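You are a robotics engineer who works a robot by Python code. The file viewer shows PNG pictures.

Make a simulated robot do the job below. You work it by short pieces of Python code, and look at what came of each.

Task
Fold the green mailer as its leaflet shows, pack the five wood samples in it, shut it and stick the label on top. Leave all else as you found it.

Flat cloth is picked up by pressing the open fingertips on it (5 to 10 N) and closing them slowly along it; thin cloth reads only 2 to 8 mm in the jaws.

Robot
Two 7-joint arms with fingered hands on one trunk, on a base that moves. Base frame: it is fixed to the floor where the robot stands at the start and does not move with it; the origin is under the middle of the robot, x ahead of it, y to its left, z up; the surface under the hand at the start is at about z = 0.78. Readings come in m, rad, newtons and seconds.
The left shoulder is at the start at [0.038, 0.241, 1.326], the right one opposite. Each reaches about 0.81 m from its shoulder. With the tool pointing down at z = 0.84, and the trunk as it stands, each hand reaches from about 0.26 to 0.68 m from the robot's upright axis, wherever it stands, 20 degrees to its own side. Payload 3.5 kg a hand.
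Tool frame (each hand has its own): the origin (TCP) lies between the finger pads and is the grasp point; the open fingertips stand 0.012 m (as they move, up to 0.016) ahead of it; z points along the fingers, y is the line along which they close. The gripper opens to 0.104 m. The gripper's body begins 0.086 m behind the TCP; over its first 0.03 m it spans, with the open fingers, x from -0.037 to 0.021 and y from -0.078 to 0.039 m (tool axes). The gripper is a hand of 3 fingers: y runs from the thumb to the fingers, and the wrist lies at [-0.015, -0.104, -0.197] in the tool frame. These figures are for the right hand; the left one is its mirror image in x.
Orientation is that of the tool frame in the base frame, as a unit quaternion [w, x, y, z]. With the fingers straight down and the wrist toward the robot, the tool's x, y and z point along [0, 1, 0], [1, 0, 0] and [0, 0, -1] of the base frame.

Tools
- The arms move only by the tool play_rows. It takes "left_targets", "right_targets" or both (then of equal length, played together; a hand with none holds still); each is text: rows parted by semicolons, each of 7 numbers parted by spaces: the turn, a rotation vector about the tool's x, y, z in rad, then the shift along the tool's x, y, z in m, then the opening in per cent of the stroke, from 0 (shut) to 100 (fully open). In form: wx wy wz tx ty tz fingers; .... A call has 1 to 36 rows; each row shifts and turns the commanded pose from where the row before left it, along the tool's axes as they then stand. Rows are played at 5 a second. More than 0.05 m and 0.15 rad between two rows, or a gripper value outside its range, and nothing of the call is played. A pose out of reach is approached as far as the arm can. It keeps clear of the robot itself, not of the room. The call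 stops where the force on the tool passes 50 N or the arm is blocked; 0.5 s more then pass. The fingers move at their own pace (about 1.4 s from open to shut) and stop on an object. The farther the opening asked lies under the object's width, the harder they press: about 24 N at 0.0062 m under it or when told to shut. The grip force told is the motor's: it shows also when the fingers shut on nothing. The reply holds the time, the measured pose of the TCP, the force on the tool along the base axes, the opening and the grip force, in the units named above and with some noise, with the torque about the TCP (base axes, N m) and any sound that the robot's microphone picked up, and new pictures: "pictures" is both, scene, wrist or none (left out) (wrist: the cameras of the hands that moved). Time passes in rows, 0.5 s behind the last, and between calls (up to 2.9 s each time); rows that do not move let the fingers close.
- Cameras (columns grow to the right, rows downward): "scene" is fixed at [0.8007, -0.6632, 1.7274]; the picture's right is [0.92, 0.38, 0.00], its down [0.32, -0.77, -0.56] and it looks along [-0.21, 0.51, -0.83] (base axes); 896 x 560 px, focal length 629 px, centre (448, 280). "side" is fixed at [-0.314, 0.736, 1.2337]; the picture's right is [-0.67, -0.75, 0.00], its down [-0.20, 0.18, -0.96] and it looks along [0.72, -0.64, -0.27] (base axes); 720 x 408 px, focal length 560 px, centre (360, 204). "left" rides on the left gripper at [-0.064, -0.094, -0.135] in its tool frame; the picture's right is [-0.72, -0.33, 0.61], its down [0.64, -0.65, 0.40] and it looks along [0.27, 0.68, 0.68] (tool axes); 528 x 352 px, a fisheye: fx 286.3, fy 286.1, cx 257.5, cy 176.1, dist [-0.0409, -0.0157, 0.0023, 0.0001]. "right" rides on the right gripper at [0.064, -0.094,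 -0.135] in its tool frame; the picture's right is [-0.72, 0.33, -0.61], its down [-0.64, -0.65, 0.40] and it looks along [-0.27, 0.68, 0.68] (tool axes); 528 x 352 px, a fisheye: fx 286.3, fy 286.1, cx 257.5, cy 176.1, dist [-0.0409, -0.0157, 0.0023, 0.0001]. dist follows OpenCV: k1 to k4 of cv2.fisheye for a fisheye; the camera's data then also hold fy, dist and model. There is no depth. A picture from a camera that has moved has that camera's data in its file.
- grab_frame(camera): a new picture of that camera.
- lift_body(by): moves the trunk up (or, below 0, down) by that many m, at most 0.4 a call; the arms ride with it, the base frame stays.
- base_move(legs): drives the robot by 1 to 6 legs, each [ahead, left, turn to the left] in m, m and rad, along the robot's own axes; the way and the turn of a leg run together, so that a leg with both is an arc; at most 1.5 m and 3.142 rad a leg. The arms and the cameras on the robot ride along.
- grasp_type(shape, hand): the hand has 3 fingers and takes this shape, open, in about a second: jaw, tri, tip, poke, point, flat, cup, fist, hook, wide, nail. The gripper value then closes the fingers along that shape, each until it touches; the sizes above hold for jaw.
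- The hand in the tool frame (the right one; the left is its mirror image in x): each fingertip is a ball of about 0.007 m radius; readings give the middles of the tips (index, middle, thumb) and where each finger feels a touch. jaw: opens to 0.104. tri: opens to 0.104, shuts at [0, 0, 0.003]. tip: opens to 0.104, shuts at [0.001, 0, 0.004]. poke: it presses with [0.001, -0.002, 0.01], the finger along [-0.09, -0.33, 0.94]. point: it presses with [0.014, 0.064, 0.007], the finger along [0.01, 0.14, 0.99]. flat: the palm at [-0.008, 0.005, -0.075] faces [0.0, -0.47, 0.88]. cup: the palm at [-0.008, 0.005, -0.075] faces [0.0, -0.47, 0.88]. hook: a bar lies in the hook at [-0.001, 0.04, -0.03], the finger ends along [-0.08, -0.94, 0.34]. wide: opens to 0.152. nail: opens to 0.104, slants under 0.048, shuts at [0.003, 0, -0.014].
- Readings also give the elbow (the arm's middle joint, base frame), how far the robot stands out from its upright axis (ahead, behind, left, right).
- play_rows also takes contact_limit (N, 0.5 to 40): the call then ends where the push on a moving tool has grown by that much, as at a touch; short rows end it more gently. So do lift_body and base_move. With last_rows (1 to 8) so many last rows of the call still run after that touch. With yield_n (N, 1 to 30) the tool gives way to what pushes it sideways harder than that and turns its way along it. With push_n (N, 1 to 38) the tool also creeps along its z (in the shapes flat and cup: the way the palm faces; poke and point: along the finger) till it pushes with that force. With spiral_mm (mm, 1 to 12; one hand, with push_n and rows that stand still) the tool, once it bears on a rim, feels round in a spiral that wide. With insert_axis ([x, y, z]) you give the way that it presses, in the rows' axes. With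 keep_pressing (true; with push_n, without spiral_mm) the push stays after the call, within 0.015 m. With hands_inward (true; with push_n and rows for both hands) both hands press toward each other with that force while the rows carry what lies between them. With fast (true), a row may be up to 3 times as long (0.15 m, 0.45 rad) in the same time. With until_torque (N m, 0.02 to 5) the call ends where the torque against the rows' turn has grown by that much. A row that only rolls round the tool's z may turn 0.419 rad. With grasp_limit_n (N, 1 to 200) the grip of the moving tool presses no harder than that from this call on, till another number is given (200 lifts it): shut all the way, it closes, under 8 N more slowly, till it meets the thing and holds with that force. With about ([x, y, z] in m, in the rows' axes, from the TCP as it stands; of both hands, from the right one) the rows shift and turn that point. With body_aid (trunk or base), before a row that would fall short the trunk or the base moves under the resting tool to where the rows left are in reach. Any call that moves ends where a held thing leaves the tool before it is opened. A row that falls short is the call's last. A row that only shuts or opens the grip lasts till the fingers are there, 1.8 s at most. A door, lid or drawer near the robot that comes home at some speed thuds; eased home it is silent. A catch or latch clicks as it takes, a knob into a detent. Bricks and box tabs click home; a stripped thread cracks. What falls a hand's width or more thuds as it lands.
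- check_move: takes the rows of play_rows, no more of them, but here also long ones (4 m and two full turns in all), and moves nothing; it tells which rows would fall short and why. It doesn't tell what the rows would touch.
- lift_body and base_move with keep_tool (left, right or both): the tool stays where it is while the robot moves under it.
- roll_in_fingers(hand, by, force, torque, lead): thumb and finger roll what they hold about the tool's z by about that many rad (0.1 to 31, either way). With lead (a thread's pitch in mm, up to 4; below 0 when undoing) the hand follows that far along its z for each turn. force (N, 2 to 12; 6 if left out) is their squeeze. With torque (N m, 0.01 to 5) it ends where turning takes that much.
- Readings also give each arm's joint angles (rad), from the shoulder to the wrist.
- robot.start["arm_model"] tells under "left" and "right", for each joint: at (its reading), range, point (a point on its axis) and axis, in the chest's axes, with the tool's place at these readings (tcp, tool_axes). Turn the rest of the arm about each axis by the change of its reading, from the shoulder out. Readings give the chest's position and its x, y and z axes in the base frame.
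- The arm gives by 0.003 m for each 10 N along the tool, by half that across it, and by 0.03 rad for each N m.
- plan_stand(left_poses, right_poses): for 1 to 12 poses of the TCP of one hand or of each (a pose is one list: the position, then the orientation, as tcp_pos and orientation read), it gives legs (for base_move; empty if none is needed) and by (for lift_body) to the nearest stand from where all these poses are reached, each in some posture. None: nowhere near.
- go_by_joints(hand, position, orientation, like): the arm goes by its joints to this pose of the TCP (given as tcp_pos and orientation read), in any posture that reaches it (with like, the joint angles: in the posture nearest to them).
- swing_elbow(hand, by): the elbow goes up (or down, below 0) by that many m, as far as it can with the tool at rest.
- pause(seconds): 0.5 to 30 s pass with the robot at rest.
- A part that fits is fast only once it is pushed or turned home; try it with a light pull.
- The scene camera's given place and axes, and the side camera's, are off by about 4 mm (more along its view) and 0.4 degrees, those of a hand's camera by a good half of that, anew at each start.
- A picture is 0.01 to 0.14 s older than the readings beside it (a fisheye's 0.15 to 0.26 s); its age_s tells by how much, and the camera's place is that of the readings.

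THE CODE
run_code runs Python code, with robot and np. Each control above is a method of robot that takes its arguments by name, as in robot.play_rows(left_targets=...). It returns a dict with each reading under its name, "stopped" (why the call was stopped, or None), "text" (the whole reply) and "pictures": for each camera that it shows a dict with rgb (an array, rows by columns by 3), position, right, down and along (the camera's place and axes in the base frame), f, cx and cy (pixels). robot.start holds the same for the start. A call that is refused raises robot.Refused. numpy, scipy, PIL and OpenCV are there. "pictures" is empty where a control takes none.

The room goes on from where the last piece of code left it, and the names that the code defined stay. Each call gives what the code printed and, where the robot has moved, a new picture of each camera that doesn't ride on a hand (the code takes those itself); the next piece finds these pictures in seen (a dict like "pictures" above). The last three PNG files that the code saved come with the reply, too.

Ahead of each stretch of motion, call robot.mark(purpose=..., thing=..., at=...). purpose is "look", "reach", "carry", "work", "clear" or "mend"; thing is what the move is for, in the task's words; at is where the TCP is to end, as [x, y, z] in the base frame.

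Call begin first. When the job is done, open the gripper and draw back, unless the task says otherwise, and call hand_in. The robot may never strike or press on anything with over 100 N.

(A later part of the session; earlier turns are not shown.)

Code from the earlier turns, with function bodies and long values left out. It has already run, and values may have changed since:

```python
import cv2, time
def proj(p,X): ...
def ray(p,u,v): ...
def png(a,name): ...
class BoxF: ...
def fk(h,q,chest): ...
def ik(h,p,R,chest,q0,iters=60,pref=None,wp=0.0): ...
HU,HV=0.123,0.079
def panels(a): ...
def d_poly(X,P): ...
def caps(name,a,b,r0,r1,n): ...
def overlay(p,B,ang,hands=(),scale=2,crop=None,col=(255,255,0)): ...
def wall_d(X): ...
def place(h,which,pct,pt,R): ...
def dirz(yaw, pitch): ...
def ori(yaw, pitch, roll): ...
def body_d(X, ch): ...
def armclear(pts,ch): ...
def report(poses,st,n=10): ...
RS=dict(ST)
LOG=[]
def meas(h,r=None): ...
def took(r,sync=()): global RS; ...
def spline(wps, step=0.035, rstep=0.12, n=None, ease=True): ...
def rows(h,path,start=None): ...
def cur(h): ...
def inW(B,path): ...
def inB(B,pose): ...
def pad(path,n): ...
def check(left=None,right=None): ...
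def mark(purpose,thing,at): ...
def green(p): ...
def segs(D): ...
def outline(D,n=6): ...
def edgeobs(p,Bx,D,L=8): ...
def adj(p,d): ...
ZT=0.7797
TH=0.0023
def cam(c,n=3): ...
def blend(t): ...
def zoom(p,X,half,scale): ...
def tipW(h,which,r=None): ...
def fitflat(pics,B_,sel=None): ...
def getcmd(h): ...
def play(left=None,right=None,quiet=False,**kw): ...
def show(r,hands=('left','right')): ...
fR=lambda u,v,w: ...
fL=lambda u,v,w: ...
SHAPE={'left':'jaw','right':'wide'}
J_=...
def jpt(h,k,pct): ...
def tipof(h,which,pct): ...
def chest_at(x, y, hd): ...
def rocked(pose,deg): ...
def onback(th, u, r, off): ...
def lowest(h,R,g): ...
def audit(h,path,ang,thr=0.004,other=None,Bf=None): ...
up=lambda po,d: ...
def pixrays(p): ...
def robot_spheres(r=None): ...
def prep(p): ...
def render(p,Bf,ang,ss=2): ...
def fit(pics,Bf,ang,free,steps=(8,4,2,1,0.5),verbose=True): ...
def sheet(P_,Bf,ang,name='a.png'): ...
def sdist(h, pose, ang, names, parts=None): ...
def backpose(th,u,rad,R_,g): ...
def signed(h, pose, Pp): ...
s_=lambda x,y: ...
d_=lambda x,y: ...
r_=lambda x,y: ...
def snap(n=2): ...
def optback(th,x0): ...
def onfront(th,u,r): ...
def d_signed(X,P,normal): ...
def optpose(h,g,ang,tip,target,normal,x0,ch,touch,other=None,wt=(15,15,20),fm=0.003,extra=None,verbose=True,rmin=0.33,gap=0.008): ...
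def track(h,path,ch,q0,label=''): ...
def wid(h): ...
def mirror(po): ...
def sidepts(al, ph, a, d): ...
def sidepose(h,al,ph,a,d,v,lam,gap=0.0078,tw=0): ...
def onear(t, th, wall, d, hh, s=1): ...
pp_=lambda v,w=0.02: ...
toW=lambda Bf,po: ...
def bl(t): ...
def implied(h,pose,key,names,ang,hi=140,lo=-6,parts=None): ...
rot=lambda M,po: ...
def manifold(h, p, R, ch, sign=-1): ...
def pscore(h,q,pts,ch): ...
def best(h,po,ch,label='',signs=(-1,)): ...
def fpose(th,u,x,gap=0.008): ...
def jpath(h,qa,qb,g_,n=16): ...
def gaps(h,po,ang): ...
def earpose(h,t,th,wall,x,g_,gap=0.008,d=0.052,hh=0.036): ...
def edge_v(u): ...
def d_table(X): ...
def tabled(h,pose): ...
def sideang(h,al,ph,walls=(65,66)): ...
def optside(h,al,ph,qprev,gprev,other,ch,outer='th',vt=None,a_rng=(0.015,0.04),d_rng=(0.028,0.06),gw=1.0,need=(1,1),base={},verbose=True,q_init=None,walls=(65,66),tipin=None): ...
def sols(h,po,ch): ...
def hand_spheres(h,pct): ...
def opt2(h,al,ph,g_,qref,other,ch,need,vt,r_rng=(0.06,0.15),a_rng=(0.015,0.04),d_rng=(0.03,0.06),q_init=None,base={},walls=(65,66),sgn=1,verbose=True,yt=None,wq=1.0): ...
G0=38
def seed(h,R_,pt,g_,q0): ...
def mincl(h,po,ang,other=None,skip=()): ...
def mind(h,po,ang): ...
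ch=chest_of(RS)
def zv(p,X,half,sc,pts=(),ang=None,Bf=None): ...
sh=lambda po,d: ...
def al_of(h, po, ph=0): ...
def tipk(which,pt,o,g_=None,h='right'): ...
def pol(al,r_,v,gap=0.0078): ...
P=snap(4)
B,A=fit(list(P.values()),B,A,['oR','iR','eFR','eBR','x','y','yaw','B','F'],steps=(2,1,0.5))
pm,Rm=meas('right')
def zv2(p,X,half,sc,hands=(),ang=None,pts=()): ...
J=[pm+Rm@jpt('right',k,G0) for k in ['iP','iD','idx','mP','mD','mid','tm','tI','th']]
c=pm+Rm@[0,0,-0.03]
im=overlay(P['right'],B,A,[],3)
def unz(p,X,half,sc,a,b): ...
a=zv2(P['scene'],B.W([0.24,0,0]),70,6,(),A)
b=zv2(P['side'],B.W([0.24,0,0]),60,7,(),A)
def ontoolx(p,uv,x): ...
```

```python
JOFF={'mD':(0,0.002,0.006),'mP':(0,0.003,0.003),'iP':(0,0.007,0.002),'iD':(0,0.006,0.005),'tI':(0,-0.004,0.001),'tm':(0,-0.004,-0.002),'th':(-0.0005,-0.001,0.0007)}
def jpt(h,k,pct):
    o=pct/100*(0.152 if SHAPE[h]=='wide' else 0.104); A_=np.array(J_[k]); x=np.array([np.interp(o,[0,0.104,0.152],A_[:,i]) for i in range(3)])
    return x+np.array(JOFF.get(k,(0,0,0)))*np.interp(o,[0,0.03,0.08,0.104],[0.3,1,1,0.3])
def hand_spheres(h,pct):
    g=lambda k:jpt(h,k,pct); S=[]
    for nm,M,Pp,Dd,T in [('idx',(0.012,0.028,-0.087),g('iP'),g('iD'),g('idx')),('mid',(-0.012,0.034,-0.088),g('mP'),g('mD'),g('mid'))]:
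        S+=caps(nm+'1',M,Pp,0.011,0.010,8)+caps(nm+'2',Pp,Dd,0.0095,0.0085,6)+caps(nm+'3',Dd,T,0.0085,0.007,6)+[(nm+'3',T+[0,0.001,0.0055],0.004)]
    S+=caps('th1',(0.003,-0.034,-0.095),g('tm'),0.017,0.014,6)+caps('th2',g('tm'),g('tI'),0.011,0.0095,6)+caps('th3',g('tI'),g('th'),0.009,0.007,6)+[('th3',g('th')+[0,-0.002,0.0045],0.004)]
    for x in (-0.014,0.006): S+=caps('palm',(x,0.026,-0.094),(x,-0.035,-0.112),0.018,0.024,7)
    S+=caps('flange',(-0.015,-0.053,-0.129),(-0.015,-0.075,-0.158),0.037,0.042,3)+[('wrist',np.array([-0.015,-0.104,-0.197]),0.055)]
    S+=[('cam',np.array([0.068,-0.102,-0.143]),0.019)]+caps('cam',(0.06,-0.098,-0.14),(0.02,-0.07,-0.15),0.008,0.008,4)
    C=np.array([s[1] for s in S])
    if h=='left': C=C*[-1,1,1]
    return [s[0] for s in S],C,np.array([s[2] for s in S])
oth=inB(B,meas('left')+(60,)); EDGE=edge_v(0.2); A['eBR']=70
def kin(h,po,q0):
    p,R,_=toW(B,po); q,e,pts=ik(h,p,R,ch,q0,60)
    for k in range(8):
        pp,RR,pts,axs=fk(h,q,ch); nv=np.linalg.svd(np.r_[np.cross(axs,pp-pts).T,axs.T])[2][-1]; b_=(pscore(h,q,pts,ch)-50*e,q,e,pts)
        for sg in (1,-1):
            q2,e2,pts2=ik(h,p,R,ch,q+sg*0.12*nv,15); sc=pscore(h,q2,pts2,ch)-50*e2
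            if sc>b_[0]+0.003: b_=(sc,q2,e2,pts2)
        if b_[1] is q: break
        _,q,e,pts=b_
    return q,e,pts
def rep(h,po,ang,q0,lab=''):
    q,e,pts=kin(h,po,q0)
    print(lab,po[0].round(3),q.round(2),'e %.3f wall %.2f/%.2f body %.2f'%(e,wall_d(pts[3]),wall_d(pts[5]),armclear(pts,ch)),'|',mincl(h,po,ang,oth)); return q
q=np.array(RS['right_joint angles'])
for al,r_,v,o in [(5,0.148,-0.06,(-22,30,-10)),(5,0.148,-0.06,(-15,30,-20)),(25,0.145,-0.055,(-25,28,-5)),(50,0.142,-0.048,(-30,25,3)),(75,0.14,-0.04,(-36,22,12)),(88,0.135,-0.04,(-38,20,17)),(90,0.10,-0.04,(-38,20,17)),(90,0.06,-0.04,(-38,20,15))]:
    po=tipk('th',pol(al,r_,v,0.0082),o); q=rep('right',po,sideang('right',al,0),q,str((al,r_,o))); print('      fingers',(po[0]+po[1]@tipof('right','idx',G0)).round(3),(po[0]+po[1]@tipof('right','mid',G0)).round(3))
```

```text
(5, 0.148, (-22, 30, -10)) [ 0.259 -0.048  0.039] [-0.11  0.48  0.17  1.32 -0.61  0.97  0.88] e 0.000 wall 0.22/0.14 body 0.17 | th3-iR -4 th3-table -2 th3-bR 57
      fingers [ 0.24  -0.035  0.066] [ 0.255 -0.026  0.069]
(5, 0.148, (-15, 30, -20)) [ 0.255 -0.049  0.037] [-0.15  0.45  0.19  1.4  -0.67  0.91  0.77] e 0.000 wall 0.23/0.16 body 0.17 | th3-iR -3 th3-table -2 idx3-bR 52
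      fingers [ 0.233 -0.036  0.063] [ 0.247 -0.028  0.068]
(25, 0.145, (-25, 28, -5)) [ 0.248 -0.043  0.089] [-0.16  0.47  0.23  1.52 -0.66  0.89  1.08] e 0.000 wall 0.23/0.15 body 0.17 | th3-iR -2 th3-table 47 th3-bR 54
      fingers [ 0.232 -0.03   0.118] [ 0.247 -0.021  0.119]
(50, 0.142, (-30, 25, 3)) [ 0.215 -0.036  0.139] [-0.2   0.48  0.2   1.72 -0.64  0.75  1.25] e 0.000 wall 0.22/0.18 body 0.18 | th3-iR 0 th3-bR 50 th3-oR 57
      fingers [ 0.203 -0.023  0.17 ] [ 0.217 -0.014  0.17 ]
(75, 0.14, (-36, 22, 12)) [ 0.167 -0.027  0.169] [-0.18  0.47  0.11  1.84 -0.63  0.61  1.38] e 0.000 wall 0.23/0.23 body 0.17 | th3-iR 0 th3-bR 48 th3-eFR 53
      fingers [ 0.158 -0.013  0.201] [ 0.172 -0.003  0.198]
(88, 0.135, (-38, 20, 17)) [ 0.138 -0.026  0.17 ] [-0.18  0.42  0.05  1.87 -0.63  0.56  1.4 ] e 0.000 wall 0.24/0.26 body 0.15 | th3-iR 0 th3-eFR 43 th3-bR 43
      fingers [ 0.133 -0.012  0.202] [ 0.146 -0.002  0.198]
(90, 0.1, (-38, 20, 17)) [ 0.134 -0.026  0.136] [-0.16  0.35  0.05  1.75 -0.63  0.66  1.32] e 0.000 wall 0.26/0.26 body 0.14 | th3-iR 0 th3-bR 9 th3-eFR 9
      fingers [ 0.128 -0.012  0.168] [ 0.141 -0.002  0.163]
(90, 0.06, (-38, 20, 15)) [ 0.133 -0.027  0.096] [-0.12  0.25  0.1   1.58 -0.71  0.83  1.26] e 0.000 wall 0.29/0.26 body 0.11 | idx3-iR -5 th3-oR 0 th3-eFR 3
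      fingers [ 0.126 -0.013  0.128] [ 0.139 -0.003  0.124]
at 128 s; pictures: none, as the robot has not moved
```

```python
Wa=[tipk('th',[0.297,-0.084,0.0125],(-20,30,-18)),tipk('th',[0.2885,-0.076,0.009],(-21,30,-12))]
Wb=[tipk('th',[0.268,-0.060,0.0092],(-22,30,-10)),tipk('th',pol(14,0.144,-0.057,0.0082),(-23,29,-8)),tipk('th',pol(30,0.143,-0.052,0.0082),(-25,27,-3)),tipk('th',pol(50,0.141,-0.044,0.0082),(-29,24,5)),tipk('th',pol(72,0.139,-0.037,0.0082),(-33,21,15))]
Wc=[tipk('th',pol(87,0.13,-0.032,0.0082),(-35,19,21)),tipk('th',pol(89,0.10,-0.03,0.0082),(-35,19,22)),tipk('th',pol(89,0.062,-0.028,0.0082),(-35,21,21))]
p1=spline([cur('right')]+inW(B,Wa),step=0.02); p2=spline([p1[-1]]+inW(B,Wb),step=0.02); p3=spline([p2[-1]]+inW(B,Wc),step=0.02)
print(B.B(tipW('right','th')),len(p1),len(p2),len(p3))
for po in p1+p2+p3:
    b=inB(B,po); t=b[0]+b[1]@tipof('right','th',G0); rad=np.hypot(t[0]-HU,t[2]-0.001); al=max(5,np.degrees(np.arctan2(t[2]-0.001,t[0]-HU)+np.arcsin(0.0082/rad))) if t[0]<0.28 else 5
    N,C,r=hand_spheres('right',G0); X=b[0]+C@b[1].T; m=np.array([not n.startswith('th3') for n in N]); Pn=panels(sideang('right',al,0))
    dd=[(float((d_poly(X,Pp)-r-TH/2)[m].min()),k,np.array(N)[m][(d_poly(X,Pp)-r)[m].argmin()]) for k,Pp in Pn.items()]; d=min(dd)
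    print('th',t.round(4),'al %.0f'%al,'table %.1f'%((d_table(X)-r).min()*1e3),'rest %s-%s %.0f'%(d[2],d[1],d[0]*1e3),'| idx',(b[0]+b[1]@tipof('right','idx',G0)).round(3))
track('right',p1+p2+p3,ch,RS['right_joint angles']); check(right=p1+p2+p3)
```

```text
[ 0.2556 -0.0893  0.0303] 6 11 7
th [ 0.27   -0.0924  0.0273] al 13 table 19.8 rest th2-iR 32 | idx [ 0.212 -0.083  0.07 ]
th [ 0.2841 -0.0932  0.0236] al 5 table 16.0 rest th2-iR 36 | idx [ 0.23  -0.081  0.071]
th [ 0.2942 -0.0913  0.0191] al 5 table 11.3 rest th2-iR 37 | idx [ 0.246 -0.075  0.071]
th [ 0.2975 -0.0871  0.0148] al 5 table 6.9 rest th2-iR 34 | idx [ 0.255 -0.067  0.071]
th [ 0.2957 -0.0822  0.0115] al 5 table 3.6 rest th2-iR 29 | idx [ 0.259 -0.06   0.07 ]
th [ 0.2885 -0.076   0.009 ] al 5 table 1.1 rest th2-iR 19 | idx [ 0.256 -0.051  0.069]
th [ 0.276  -0.0664  0.009 ] al 6 table 1.0 rest th2-iR 7 | idx [ 0.244 -0.041  0.069]
th [ 0.2681 -0.0601  0.0092] al 6 table 1.2 rest th2-iR 1 | idx [ 0.237 -0.035  0.07 ]
th [ 0.2654 -0.0575  0.0235] al 12 table 15.6 rest th2-iR -1 | idx [ 0.236 -0.032  0.085]
th [ 0.2607 -0.0552  0.0419] al 20 table 34.0 rest th2-iR -2 | idx [ 0.234 -0.03   0.105]
th [ 0.253  -0.0527  0.0612] al 28 table 53.3 rest th2-iR -3 | idx [ 0.229 -0.027  0.125]
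th [ 0.242  -0.0493  0.0797] al 37 table 72.0 rest th2-iR -2 | idx [ 0.222 -0.024  0.145]
th [ 0.2279 -0.0456  0.0964] al 46 table 88.7 rest th2-iR -0 | idx [ 0.211 -0.02   0.162]
th [ 0.2134 -0.043   0.1089] al 53 table 101.2 rest th2-iR 1 | idx [ 0.201 -0.017  0.175]
th [ 0.1992 -0.0409  0.1182] al 60 table 110.7 rest th2-iR 2 | idx [ 0.19  -0.014  0.185]
th [ 0.1861 -0.0389  0.1253] al 66 table 117.8 rest th2-iR 3 | idx [ 0.18  -0.011  0.192]
th [ 0.1738 -0.037   0.1307] al 72 table 123.2 rest th2-iR 3 | idx [ 0.17  -0.009  0.198]
th [ 0.1583 -0.0348  0.1308] al 78 table 123.4 rest th2-iR 4 | idx [ 0.157 -0.006  0.197]
th [ 0.1433 -0.0326  0.1306] al 85 table 123.3 rest th2-iR 4 | idx [ 0.145 -0.003  0.197]
th [ 0.1359 -0.0315  0.1262] al 88 table 118.9 rest th2-iR 5 | idx [ 0.139 -0.001  0.192]
th [ 0.1332 -0.0302  0.1041] al 89 table 96.9 rest th2-iR 5 | idx [0.137 0.    0.17 ]
th [ 0.1323 -0.0293  0.087 ] al 89 table 79.7 rest idx3-iR 2 | idx [0.136 0.002 0.153]
th [ 0.1321 -0.0285  0.0735] al 89 table 66.2 rest idx3-iR 2 | idx [0.135 0.003 0.139]
th [ 0.1323 -0.028   0.0628] al 89 table 55.5 rest idx3-iR 1 | idx [0.134 0.004 0.128]
 err 0.000 margin 0.55 wall 0.20 body 0.08 elbow z 0.92 q [-0.11  0.15  0.16  1.62 -0.84  0.74  1.4 ]
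every row is in reach
right fingertips at the last pose, as now bent (base frame): [[0.427, -0.43, 0.908], [0.437, -0.442, 0.903], [0.394, -0.434, 0.843]]
at 128 s; pictures: scene, side
```

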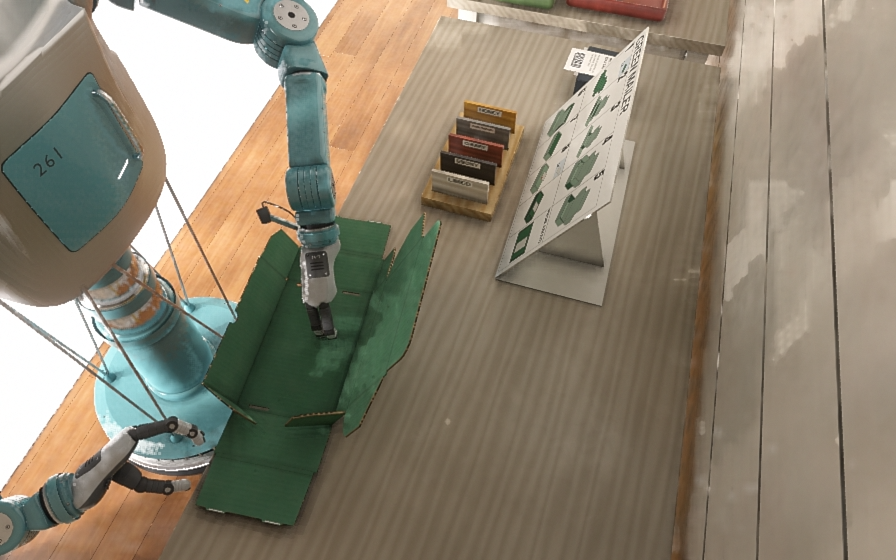

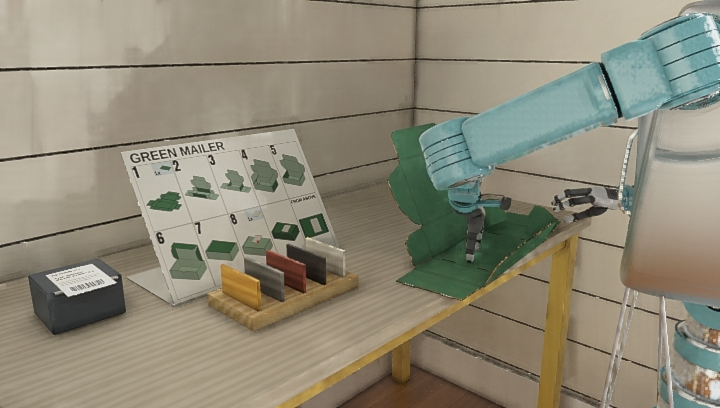

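```python
Wb1=[tipk('th',[0.268,-0.060,0.0092],(-22,29,-10))]
Wb2=[tipk('th',pol(15,0.144,-0.058,0.0082),(-23,24,-8)),tipk('th',pol(35,0.143,-0.053,0.0082),(-26,20,-2))]
p2a=spline([p1[-1]]+inW(B,Wb1),step=0.008,ease=False); p2b=spline([p2a[-1]]+inW(B,Wb2),step=0.014)
print(min((d_table(inB(B,po)[0]+hand_spheres('right',G0)[1]@inB(B,po)[1].T)-hand_spheres('right',G0)[2]).min() for po in p2a+p2b))
mark('mend','green mailer (right side wall)',p2b[-1][0])
r=play(right=p1+p2a+[p2a[-1]]+p2b)
P=snap(1); B,A=fit(list(P.values()),B,dict(A,oR=33,iR=3),['oR','iR','x','y','yaw']); sheet(P,B,A)
```

```text
0.001111519336819123
t 132.5 stopped: None
  left p [ 0.3975 -0.2335  0.7958] dcmd mm [ 3.7 -2.3 13.7] drot [-0.    -0.003  0.004] F [3.0, 0.5, 22.1] T [0.37, 0.22, 0.03] w 0.0576 0.4
     q [1.218, 0.375, -1.653, 1.459, 1.124, -0.63, 0.038] elbow [0.205, 0.0806, 1.0807] wall 0.93
  right p [ 0.3994 -0.5438  0.8919] dcmd mm [ 1.3 -1.6  0. ] drot [-0.001 -0.004 -0.004] F [-0.8, -0.9, -0.3] T [-0.01, 0.0, -0.01] w 0.0581 0.0
     q [-0.187, 0.583, 0.072, 1.525, -0.248, 0.881, 0.817] elbow [-0.024, -0.678, 0.9651] wall 0.20
  * left_touch : [None, [0.0087, 0.0362, 0.0118], [-0.0039, -0.0396, 0.0103]]
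     rel [None, array([-2.3, -1.5,  7.6]), array([-3.7, -3.7,  6.9])]
  * right_touch : [None, None, [0.0033, -0.0311, 0.0041]]
     rel [None, None, array([4. , 5.8, 1.1])]
fit [ 0.3958 -0.2976] 11.05 shift mm -1.5 0.0 {'B': 64, 'wR': 6, 'F': 65.5, 'eFR': 61.5, 'eBR': 70, 'oR': 25.5, 'iR': 18.0} cost 4122
at 133 s; pictures: scene, side, a.png
```

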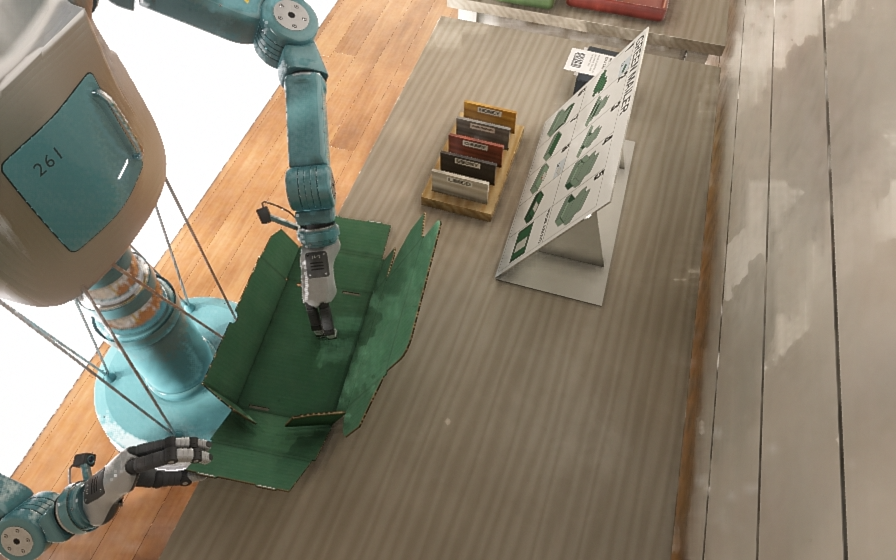

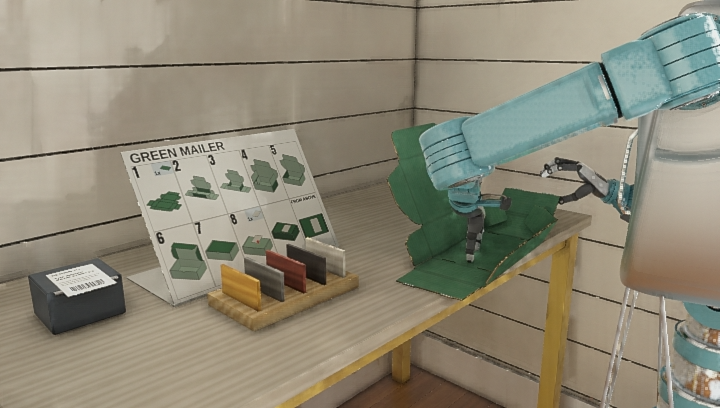

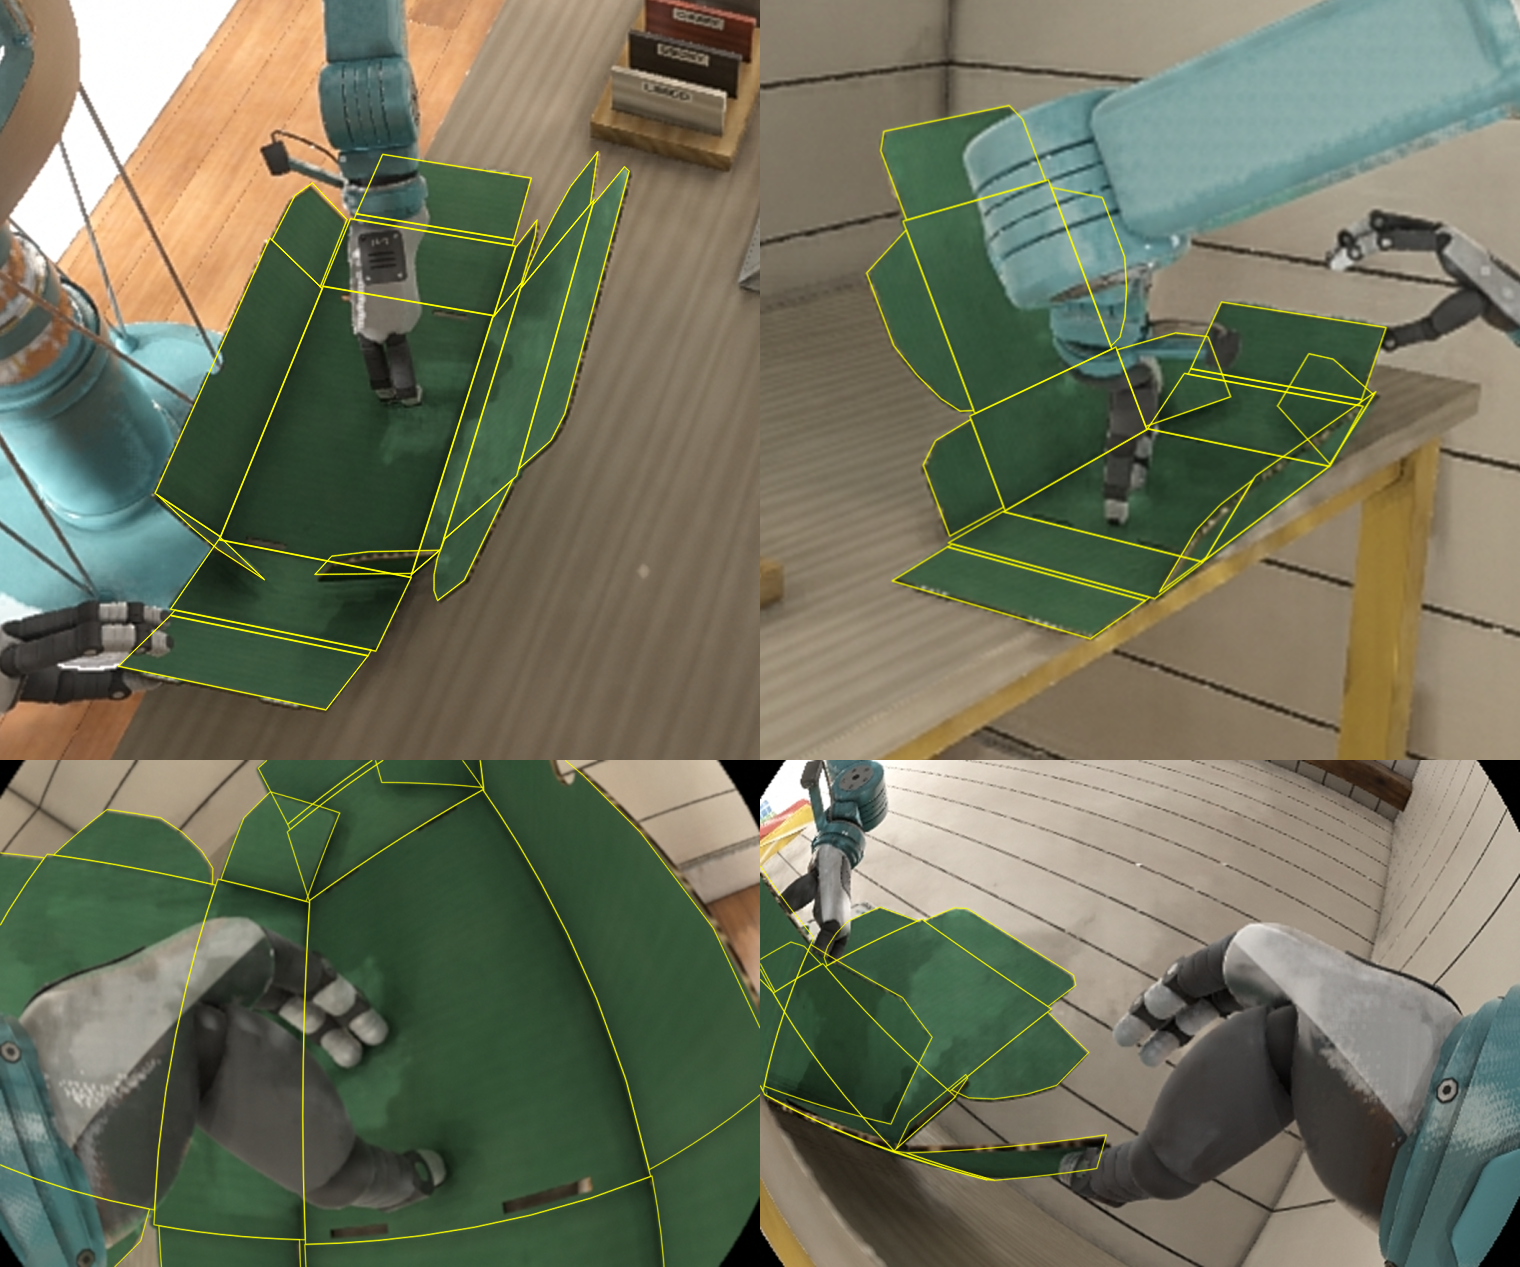

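```python
oth=inB(B,meas('left')+(60,))
q=np.array([-0.12,0.35,0.05,1.65,-0.8,0.85,1.3]); K2=[]; Q2=[]
for al,ph,vt,kw in [(90,22,(-0.008,0.008),dict(d_rng=(0.036,0.05),a_rng=(0.016,0.03))),(90,55,(-0.008,0.008),dict(d_rng=(0.04,0.055),a_rng=(0.016,0.03))),(90,88,(-0.008,0.008),dict(d_rng=(0.04,0.058),a_rng=(0.018,0.03))),(90,120,(-0.008,0.008),dict(d_rng=(0.045,0.060),a_rng=(0.024,0.04)))]:
    k,q=opt2('right',al,ph,G0,q,oth,ch,1,vt,**kw); K2.append(k); Q2.append(q)
```

```text
(90, 22) c 0.0 [-0.09  0.33  0.05  1.62 -0.81  0.8   1.3 ] r 0.125 a 0.016 d 0.039 v -0.034 -0.003 z [-0.58  0.69 -0.43] y [-0.16  0.42  0.89] ['th3-oR 0', 'idx3-iR -0']
(90, 55) c 0.1 [-0.02  0.41 -0.01  1.64 -0.99  0.84  1.16] r 0.117 a 0.020 d 0.040 v -0.022 -0.002 z [-0.48  0.7  -0.52] y [-0.51  0.26  0.82] ['th3-oR -0', 'idx3-iR 0']
(90, 88) c 0.1 [ 0.03  0.45 -0.07  1.64 -1.15  0.87  1.02] r 0.096 a 0.030 d 0.041 v -0.010 -0.002 z [-0.4   0.73 -0.56] y [-0.74  0.1   0.66] ['th3-oR 0', 'idx3-iR 0']
(90, 120) c 0.2 [ 0.13  0.52 -0.19  1.67 -1.45  0.9   1.03] r 0.064 a 0.040 d 0.055 v 0.002 -0.002 z [-0.3   0.71 -0.64] y [-0.93 -0.07  0.35] ['th3-oR 0', 'idx3-iR 0']
at 133 s; pictures: none, as the robot has not moved
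```

```python
Wc=[tipk('th',pol(52,0.134,-0.047,0.0082),(-30,19,4)),tipk('th',pol(69,0.124,-0.041,0.0082),(-34,19,10)),tipk('th',pol(82,0.108,-0.037,0.0082),(-37,20,12)),tipk('th',pol(88,0.085,-0.035,0.0082),(-39,22,11)),K2[0]]
path=spline([cur('right')]+inW(B,Wc),step=0.016); print(len(path))
for po in path:
    b=inB(B,po); print('th',(b[0]+b[1]@tipof('right','th',G0)).round(3),'idx',(b[0]+b[1]@tipof('right','idx',G0)).round(3))
track('right',path,ch,RS['right_joint angles'])
mark('work','green mailer (right side wall)',path[-1][0])
r=play(right=path)
P=snap(1); B,A=fit(list(P.values()),B,dict(A,oR=88,iR=22,eFR=88,eBR=88),['oR','iR','eFR','eBR','F','B','x','y','yaw']); sheet(P,B,A)
```

```text
12
th [ 0.239 -0.051  0.083] idx [ 0.221 -0.033  0.151]
th [ 0.23 -0.05  0.09] idx [ 0.214 -0.031  0.159]
th [ 0.22  -0.048  0.097] idx [ 0.205 -0.029  0.166]
th [ 0.207 -0.046  0.104] idx [ 0.194 -0.026  0.173]
th [ 0.191 -0.043  0.111] idx [ 0.181 -0.022  0.179]
th [ 0.174 -0.041  0.114] idx [ 0.166 -0.018  0.182]
th [ 0.156 -0.038  0.111] idx [ 0.148 -0.014  0.179]
th [ 0.144 -0.037  0.105] idx [ 0.135 -0.012  0.172]
th [ 0.137 -0.035  0.092] idx [ 0.126 -0.01   0.16 ]
th [ 0.133 -0.035  0.081] idx [ 0.121 -0.009  0.148]
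th [ 0.132 -0.035  0.071] idx [ 0.117 -0.008  0.137]
th [ 0.131 -0.034  0.062] idx [ 0.114 -0.008  0.127]
 err 0.000 margin 0.77 wall 0.22 body 0.16 elbow z 0.95 q [-0.08  0.5  -0.13  1.62 -0.49  0.69  1.08]
t 135.6 stopped: None
  left p [ 0.3973 -0.2337  0.7958] dcmd mm [ 3.5 -2.5 13.7] drot [-0.    -0.003  0.004] F [2.0, -0.5, 20.2] T [0.35, 0.2, 0.01] w 0.0578 0.5
     q [1.218, 0.375, -1.653, 1.457, 1.126, -0.63, 0.037] elbow [0.205, 0.0806, 1.0807] wall 0.93
  right p [ 0.4003 -0.4265  0.8779] dcmd mm [ 1.3 -0.7  1.7] drot [ 0.006 -0.004 -0.004] F [1.1, -0.8, 0.6] T [0.04, 0.02, -0.04] w 0.056 0.0
     q [-0.065, 0.571, -0.204, 1.623, -0.328, 0.656, 0.969] elbow [0.0036, -0.6663, 0.9588] wall 0.21
  * left_touch : [None, [0.0082, 0.0364, 0.0116], [-0.003, -0.0398, 0.0111]]
     rel [None, array([-2.8, -1.3,  7.4]), array([-2.8, -3.9,  7.7])]
  * right_touch : [[0.0088, 0.038, 0.0127], None, None]
     rel [array([3.4, 1.7, 8.5]), None, None]
fit [ 0.3973 -0.3003] 11.35 shift mm 3.0 1.0 {'B': 64, 'wR': 6, 'F': 59.0, 'eFR': 94, 'eBR': 88, 'oR': 94.5, 'iR': 11.5} cost 5361
at 136 s; pictures: scene, side, a.png
```

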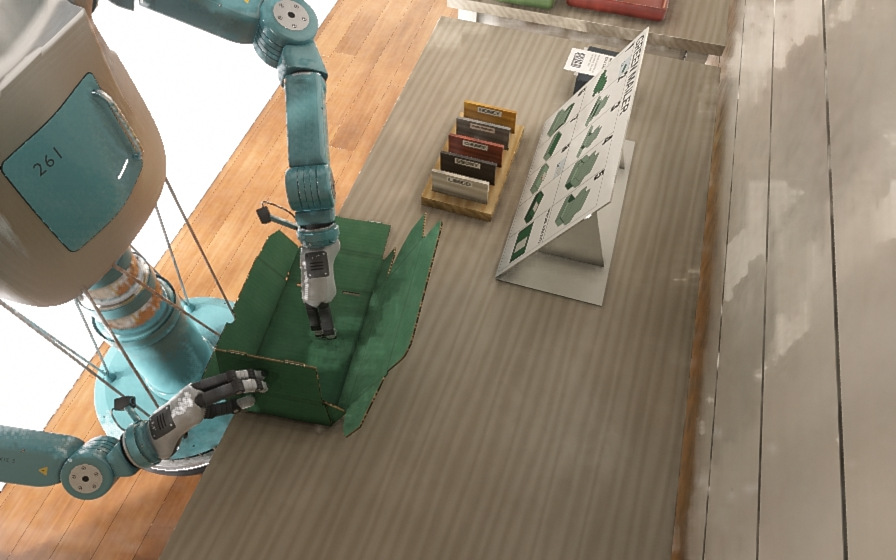

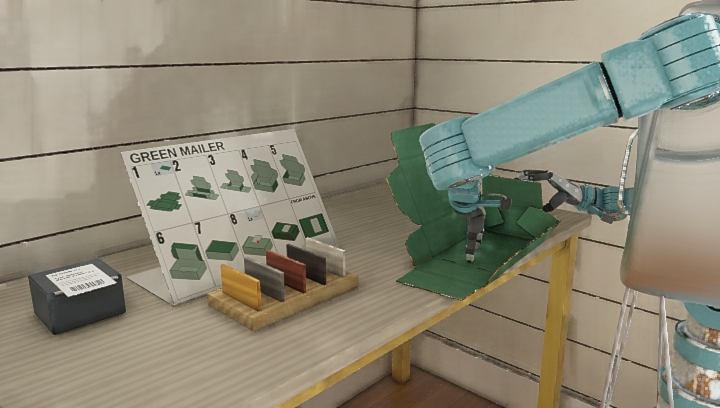

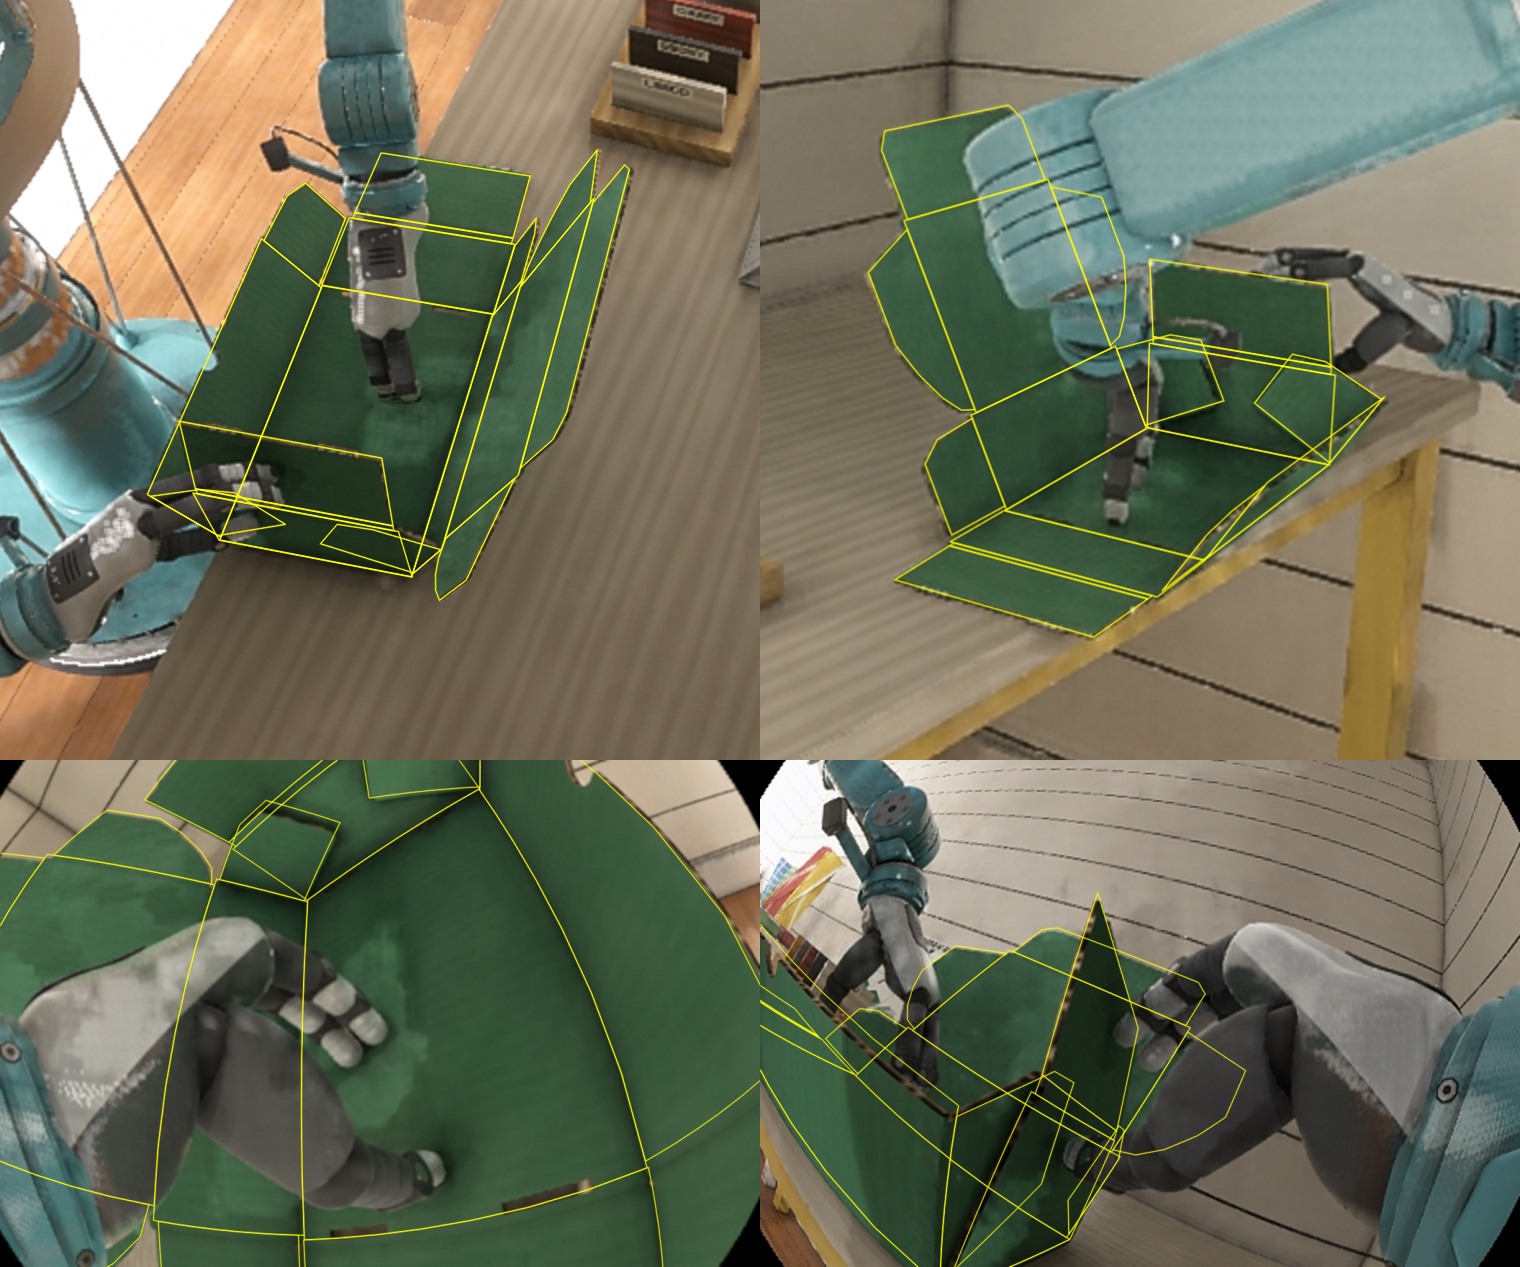

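```python
B=BoxF(0.3963,-0.299,11.15,ZT)
path=spline([cur('right')]+inW(B,[K2[1],K2[2]]),step=0.01,rstep=0.08); print(len(path))
track('right',path,ch,RS['right_joint angles'])
mark('work','green mailer (right inner wall)',path[-1][0])
r=play(right=path)
P=snap(1); B_,A=fit(list(P.values()),B,dict(A,oR=90,iR=88,eFR=100,eBR=100,F=70,B=70),['oR','iR','eFR','eBR','F','B','lid']); sheet(P,B,A)
```

```text
11
 err 0.000 margin 0.85 wall 0.22 body 0.16 elbow z 0.94 q [ 0.04  0.51 -0.13  1.63 -1.07  0.82  0.98]
t 138.3 stopped: None
  left p [ 0.3971 -0.2336  0.7958] dcmd mm [ 3.3 -2.4 13.7] drot [-0.    -0.003  0.004] F [2.2, -0.2, 20.6] T [0.39, 0.19, 0.03] w 0.0579 0.7
     q [1.218, 0.375, -1.653, 1.457, 1.126, -0.63, 0.035] elbow [0.205, 0.0806, 1.0807] wall 0.93
  right p [ 0.408  -0.4025  0.8571] dcmd mm [0.8 1.  3.4] drot [ 0.011 -0.005 -0.   ] F [-0.6, -0.2, 6.7] T [0.23, 0.0, -0.03] w 0.0579 0.1
     q [0.115, 0.723, -0.396, 1.639, -0.672, 0.641, 0.744] elbow [0.0534, -0.6931, 0.9807] wall 0.18
  * left_touch : [None, [0.0077, 0.0354, 0.012], [-0.003, -0.0393, 0.0108]]
     rel [None, array([-3.3, -2.3,  7.8]), array([-2.8, -3.4,  7.4])]
  * right_touch : [[0.0102, 0.0414, 0.0114], None, None]
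     rel [array([4. , 3.7, 7.3]), None, None]
fit [ 0.3963 -0.299 ] 11.15 shift mm 0.0 0.0 {'B': 63, 'wR': 6, 'F': 62.5, 'eFR': 132, 'eBR': 112, 'oR': 93.5, 'iR': 75.0, 'lid': 1.5} cost 4736
at 138 s; pictures: scene, side, a.png
```

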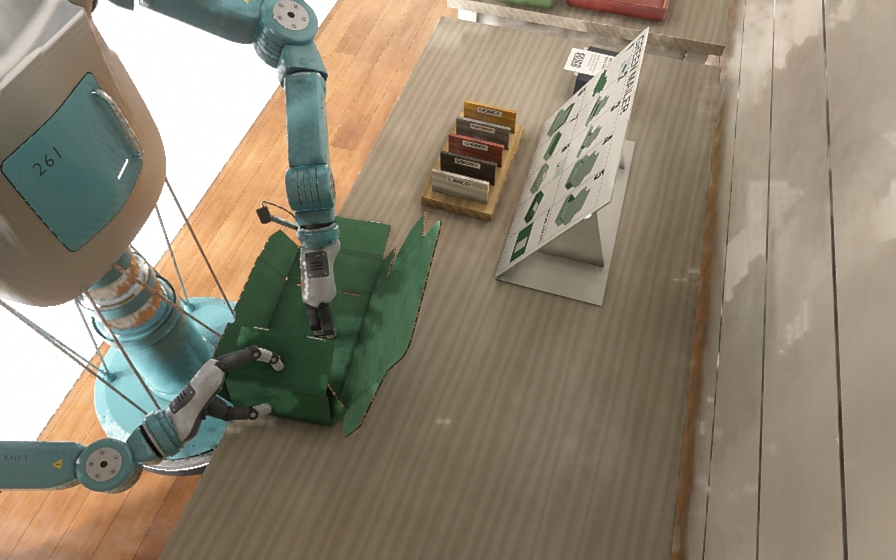

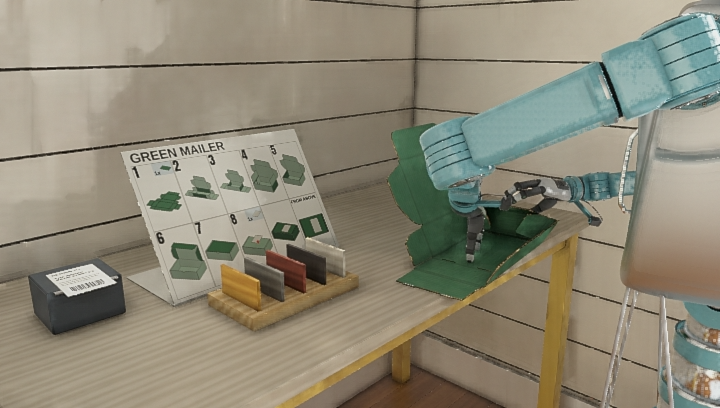

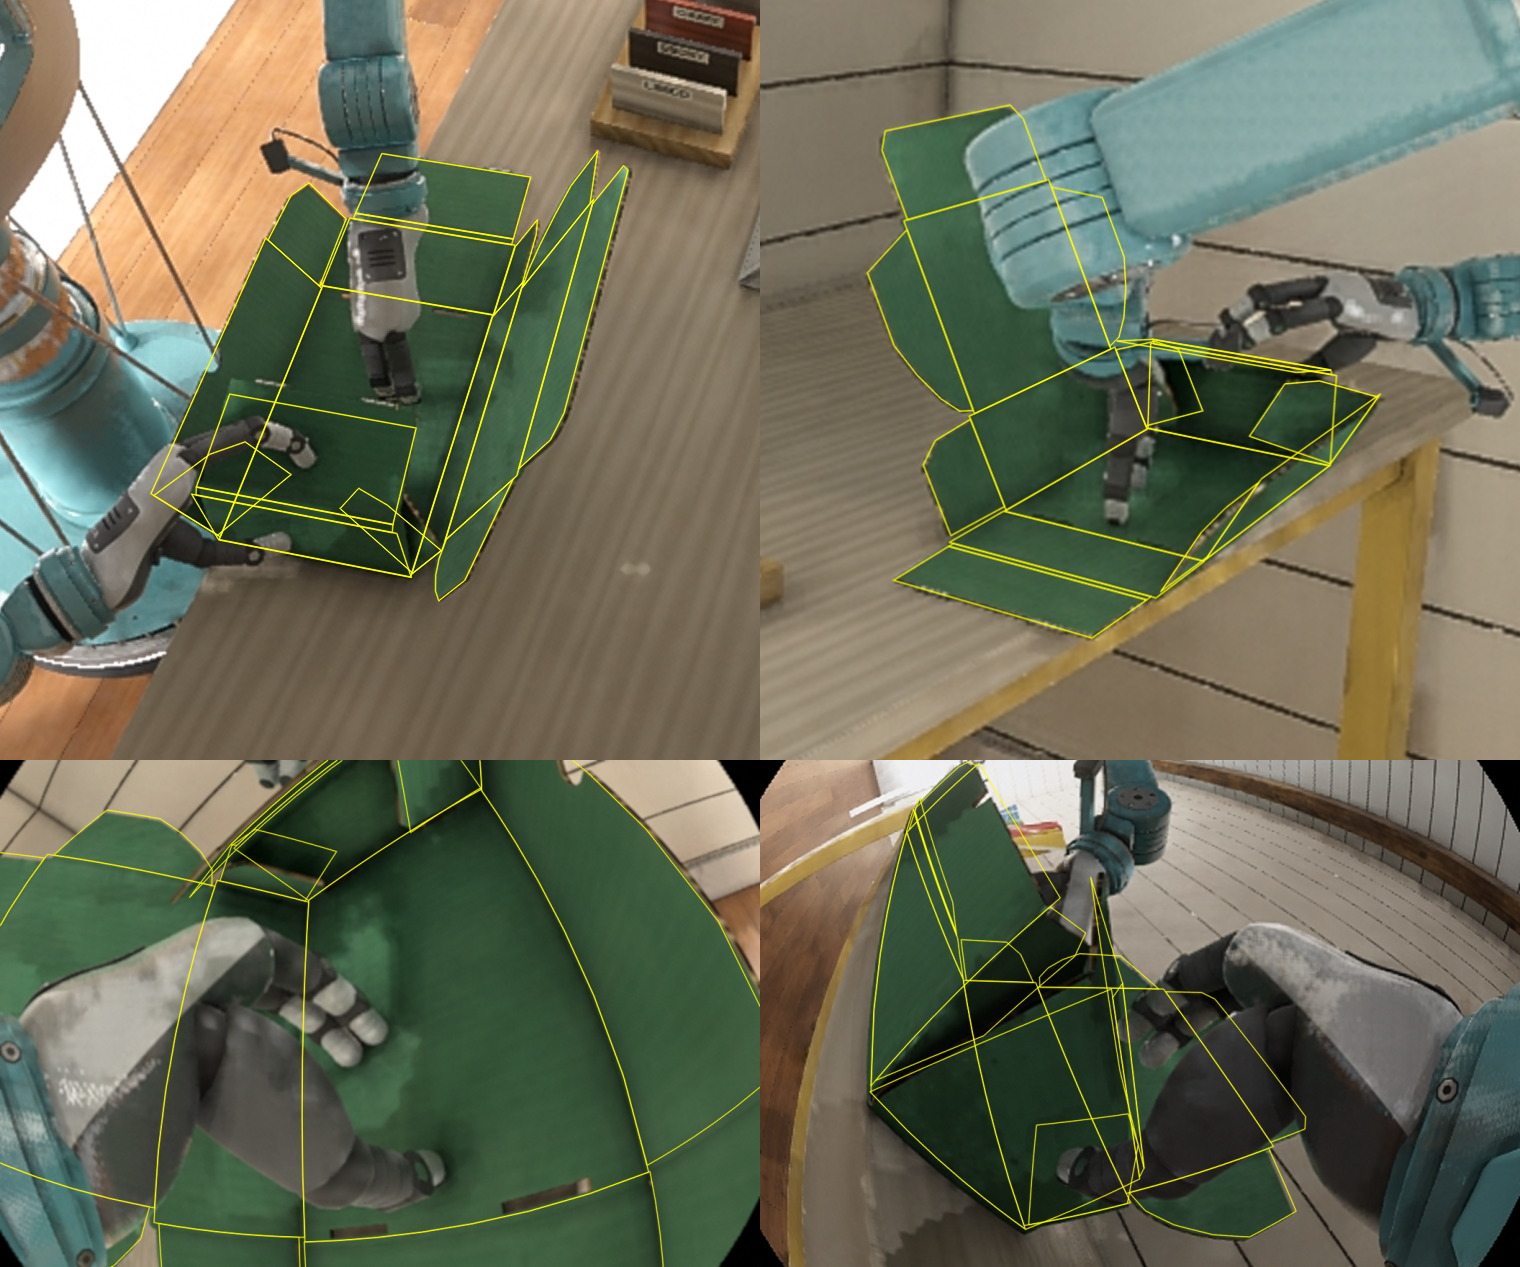

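```python
P=snap(5)
def enh(im,g=0.6): return (255*(im/255.)**g).astype(np.uint8)
def crop(p,box,sc,g=0.6): 
    return enh(cv2.resize(p['rgb'][box[1]:box[3],box[0]:box[2]],None,fx=sc,fy=sc,interpolation=cv2.INTER_CUBIC).clip(0,255),g)
a=crop(P['left'],(100,0,360,130),6); b=crop(P['right'],(50,0,310,340),3)
png(a,'a.png'); png(b,'b.png')
c1=crop(P['scene'],(195,305,375,445),5); c2=crop(P['side'],(470,165,570,265),7)
png(np.concatenate([c1,c2],1),'c.png')
```

```text
at 138 s; pictures: a.png, b.png, c.png
```

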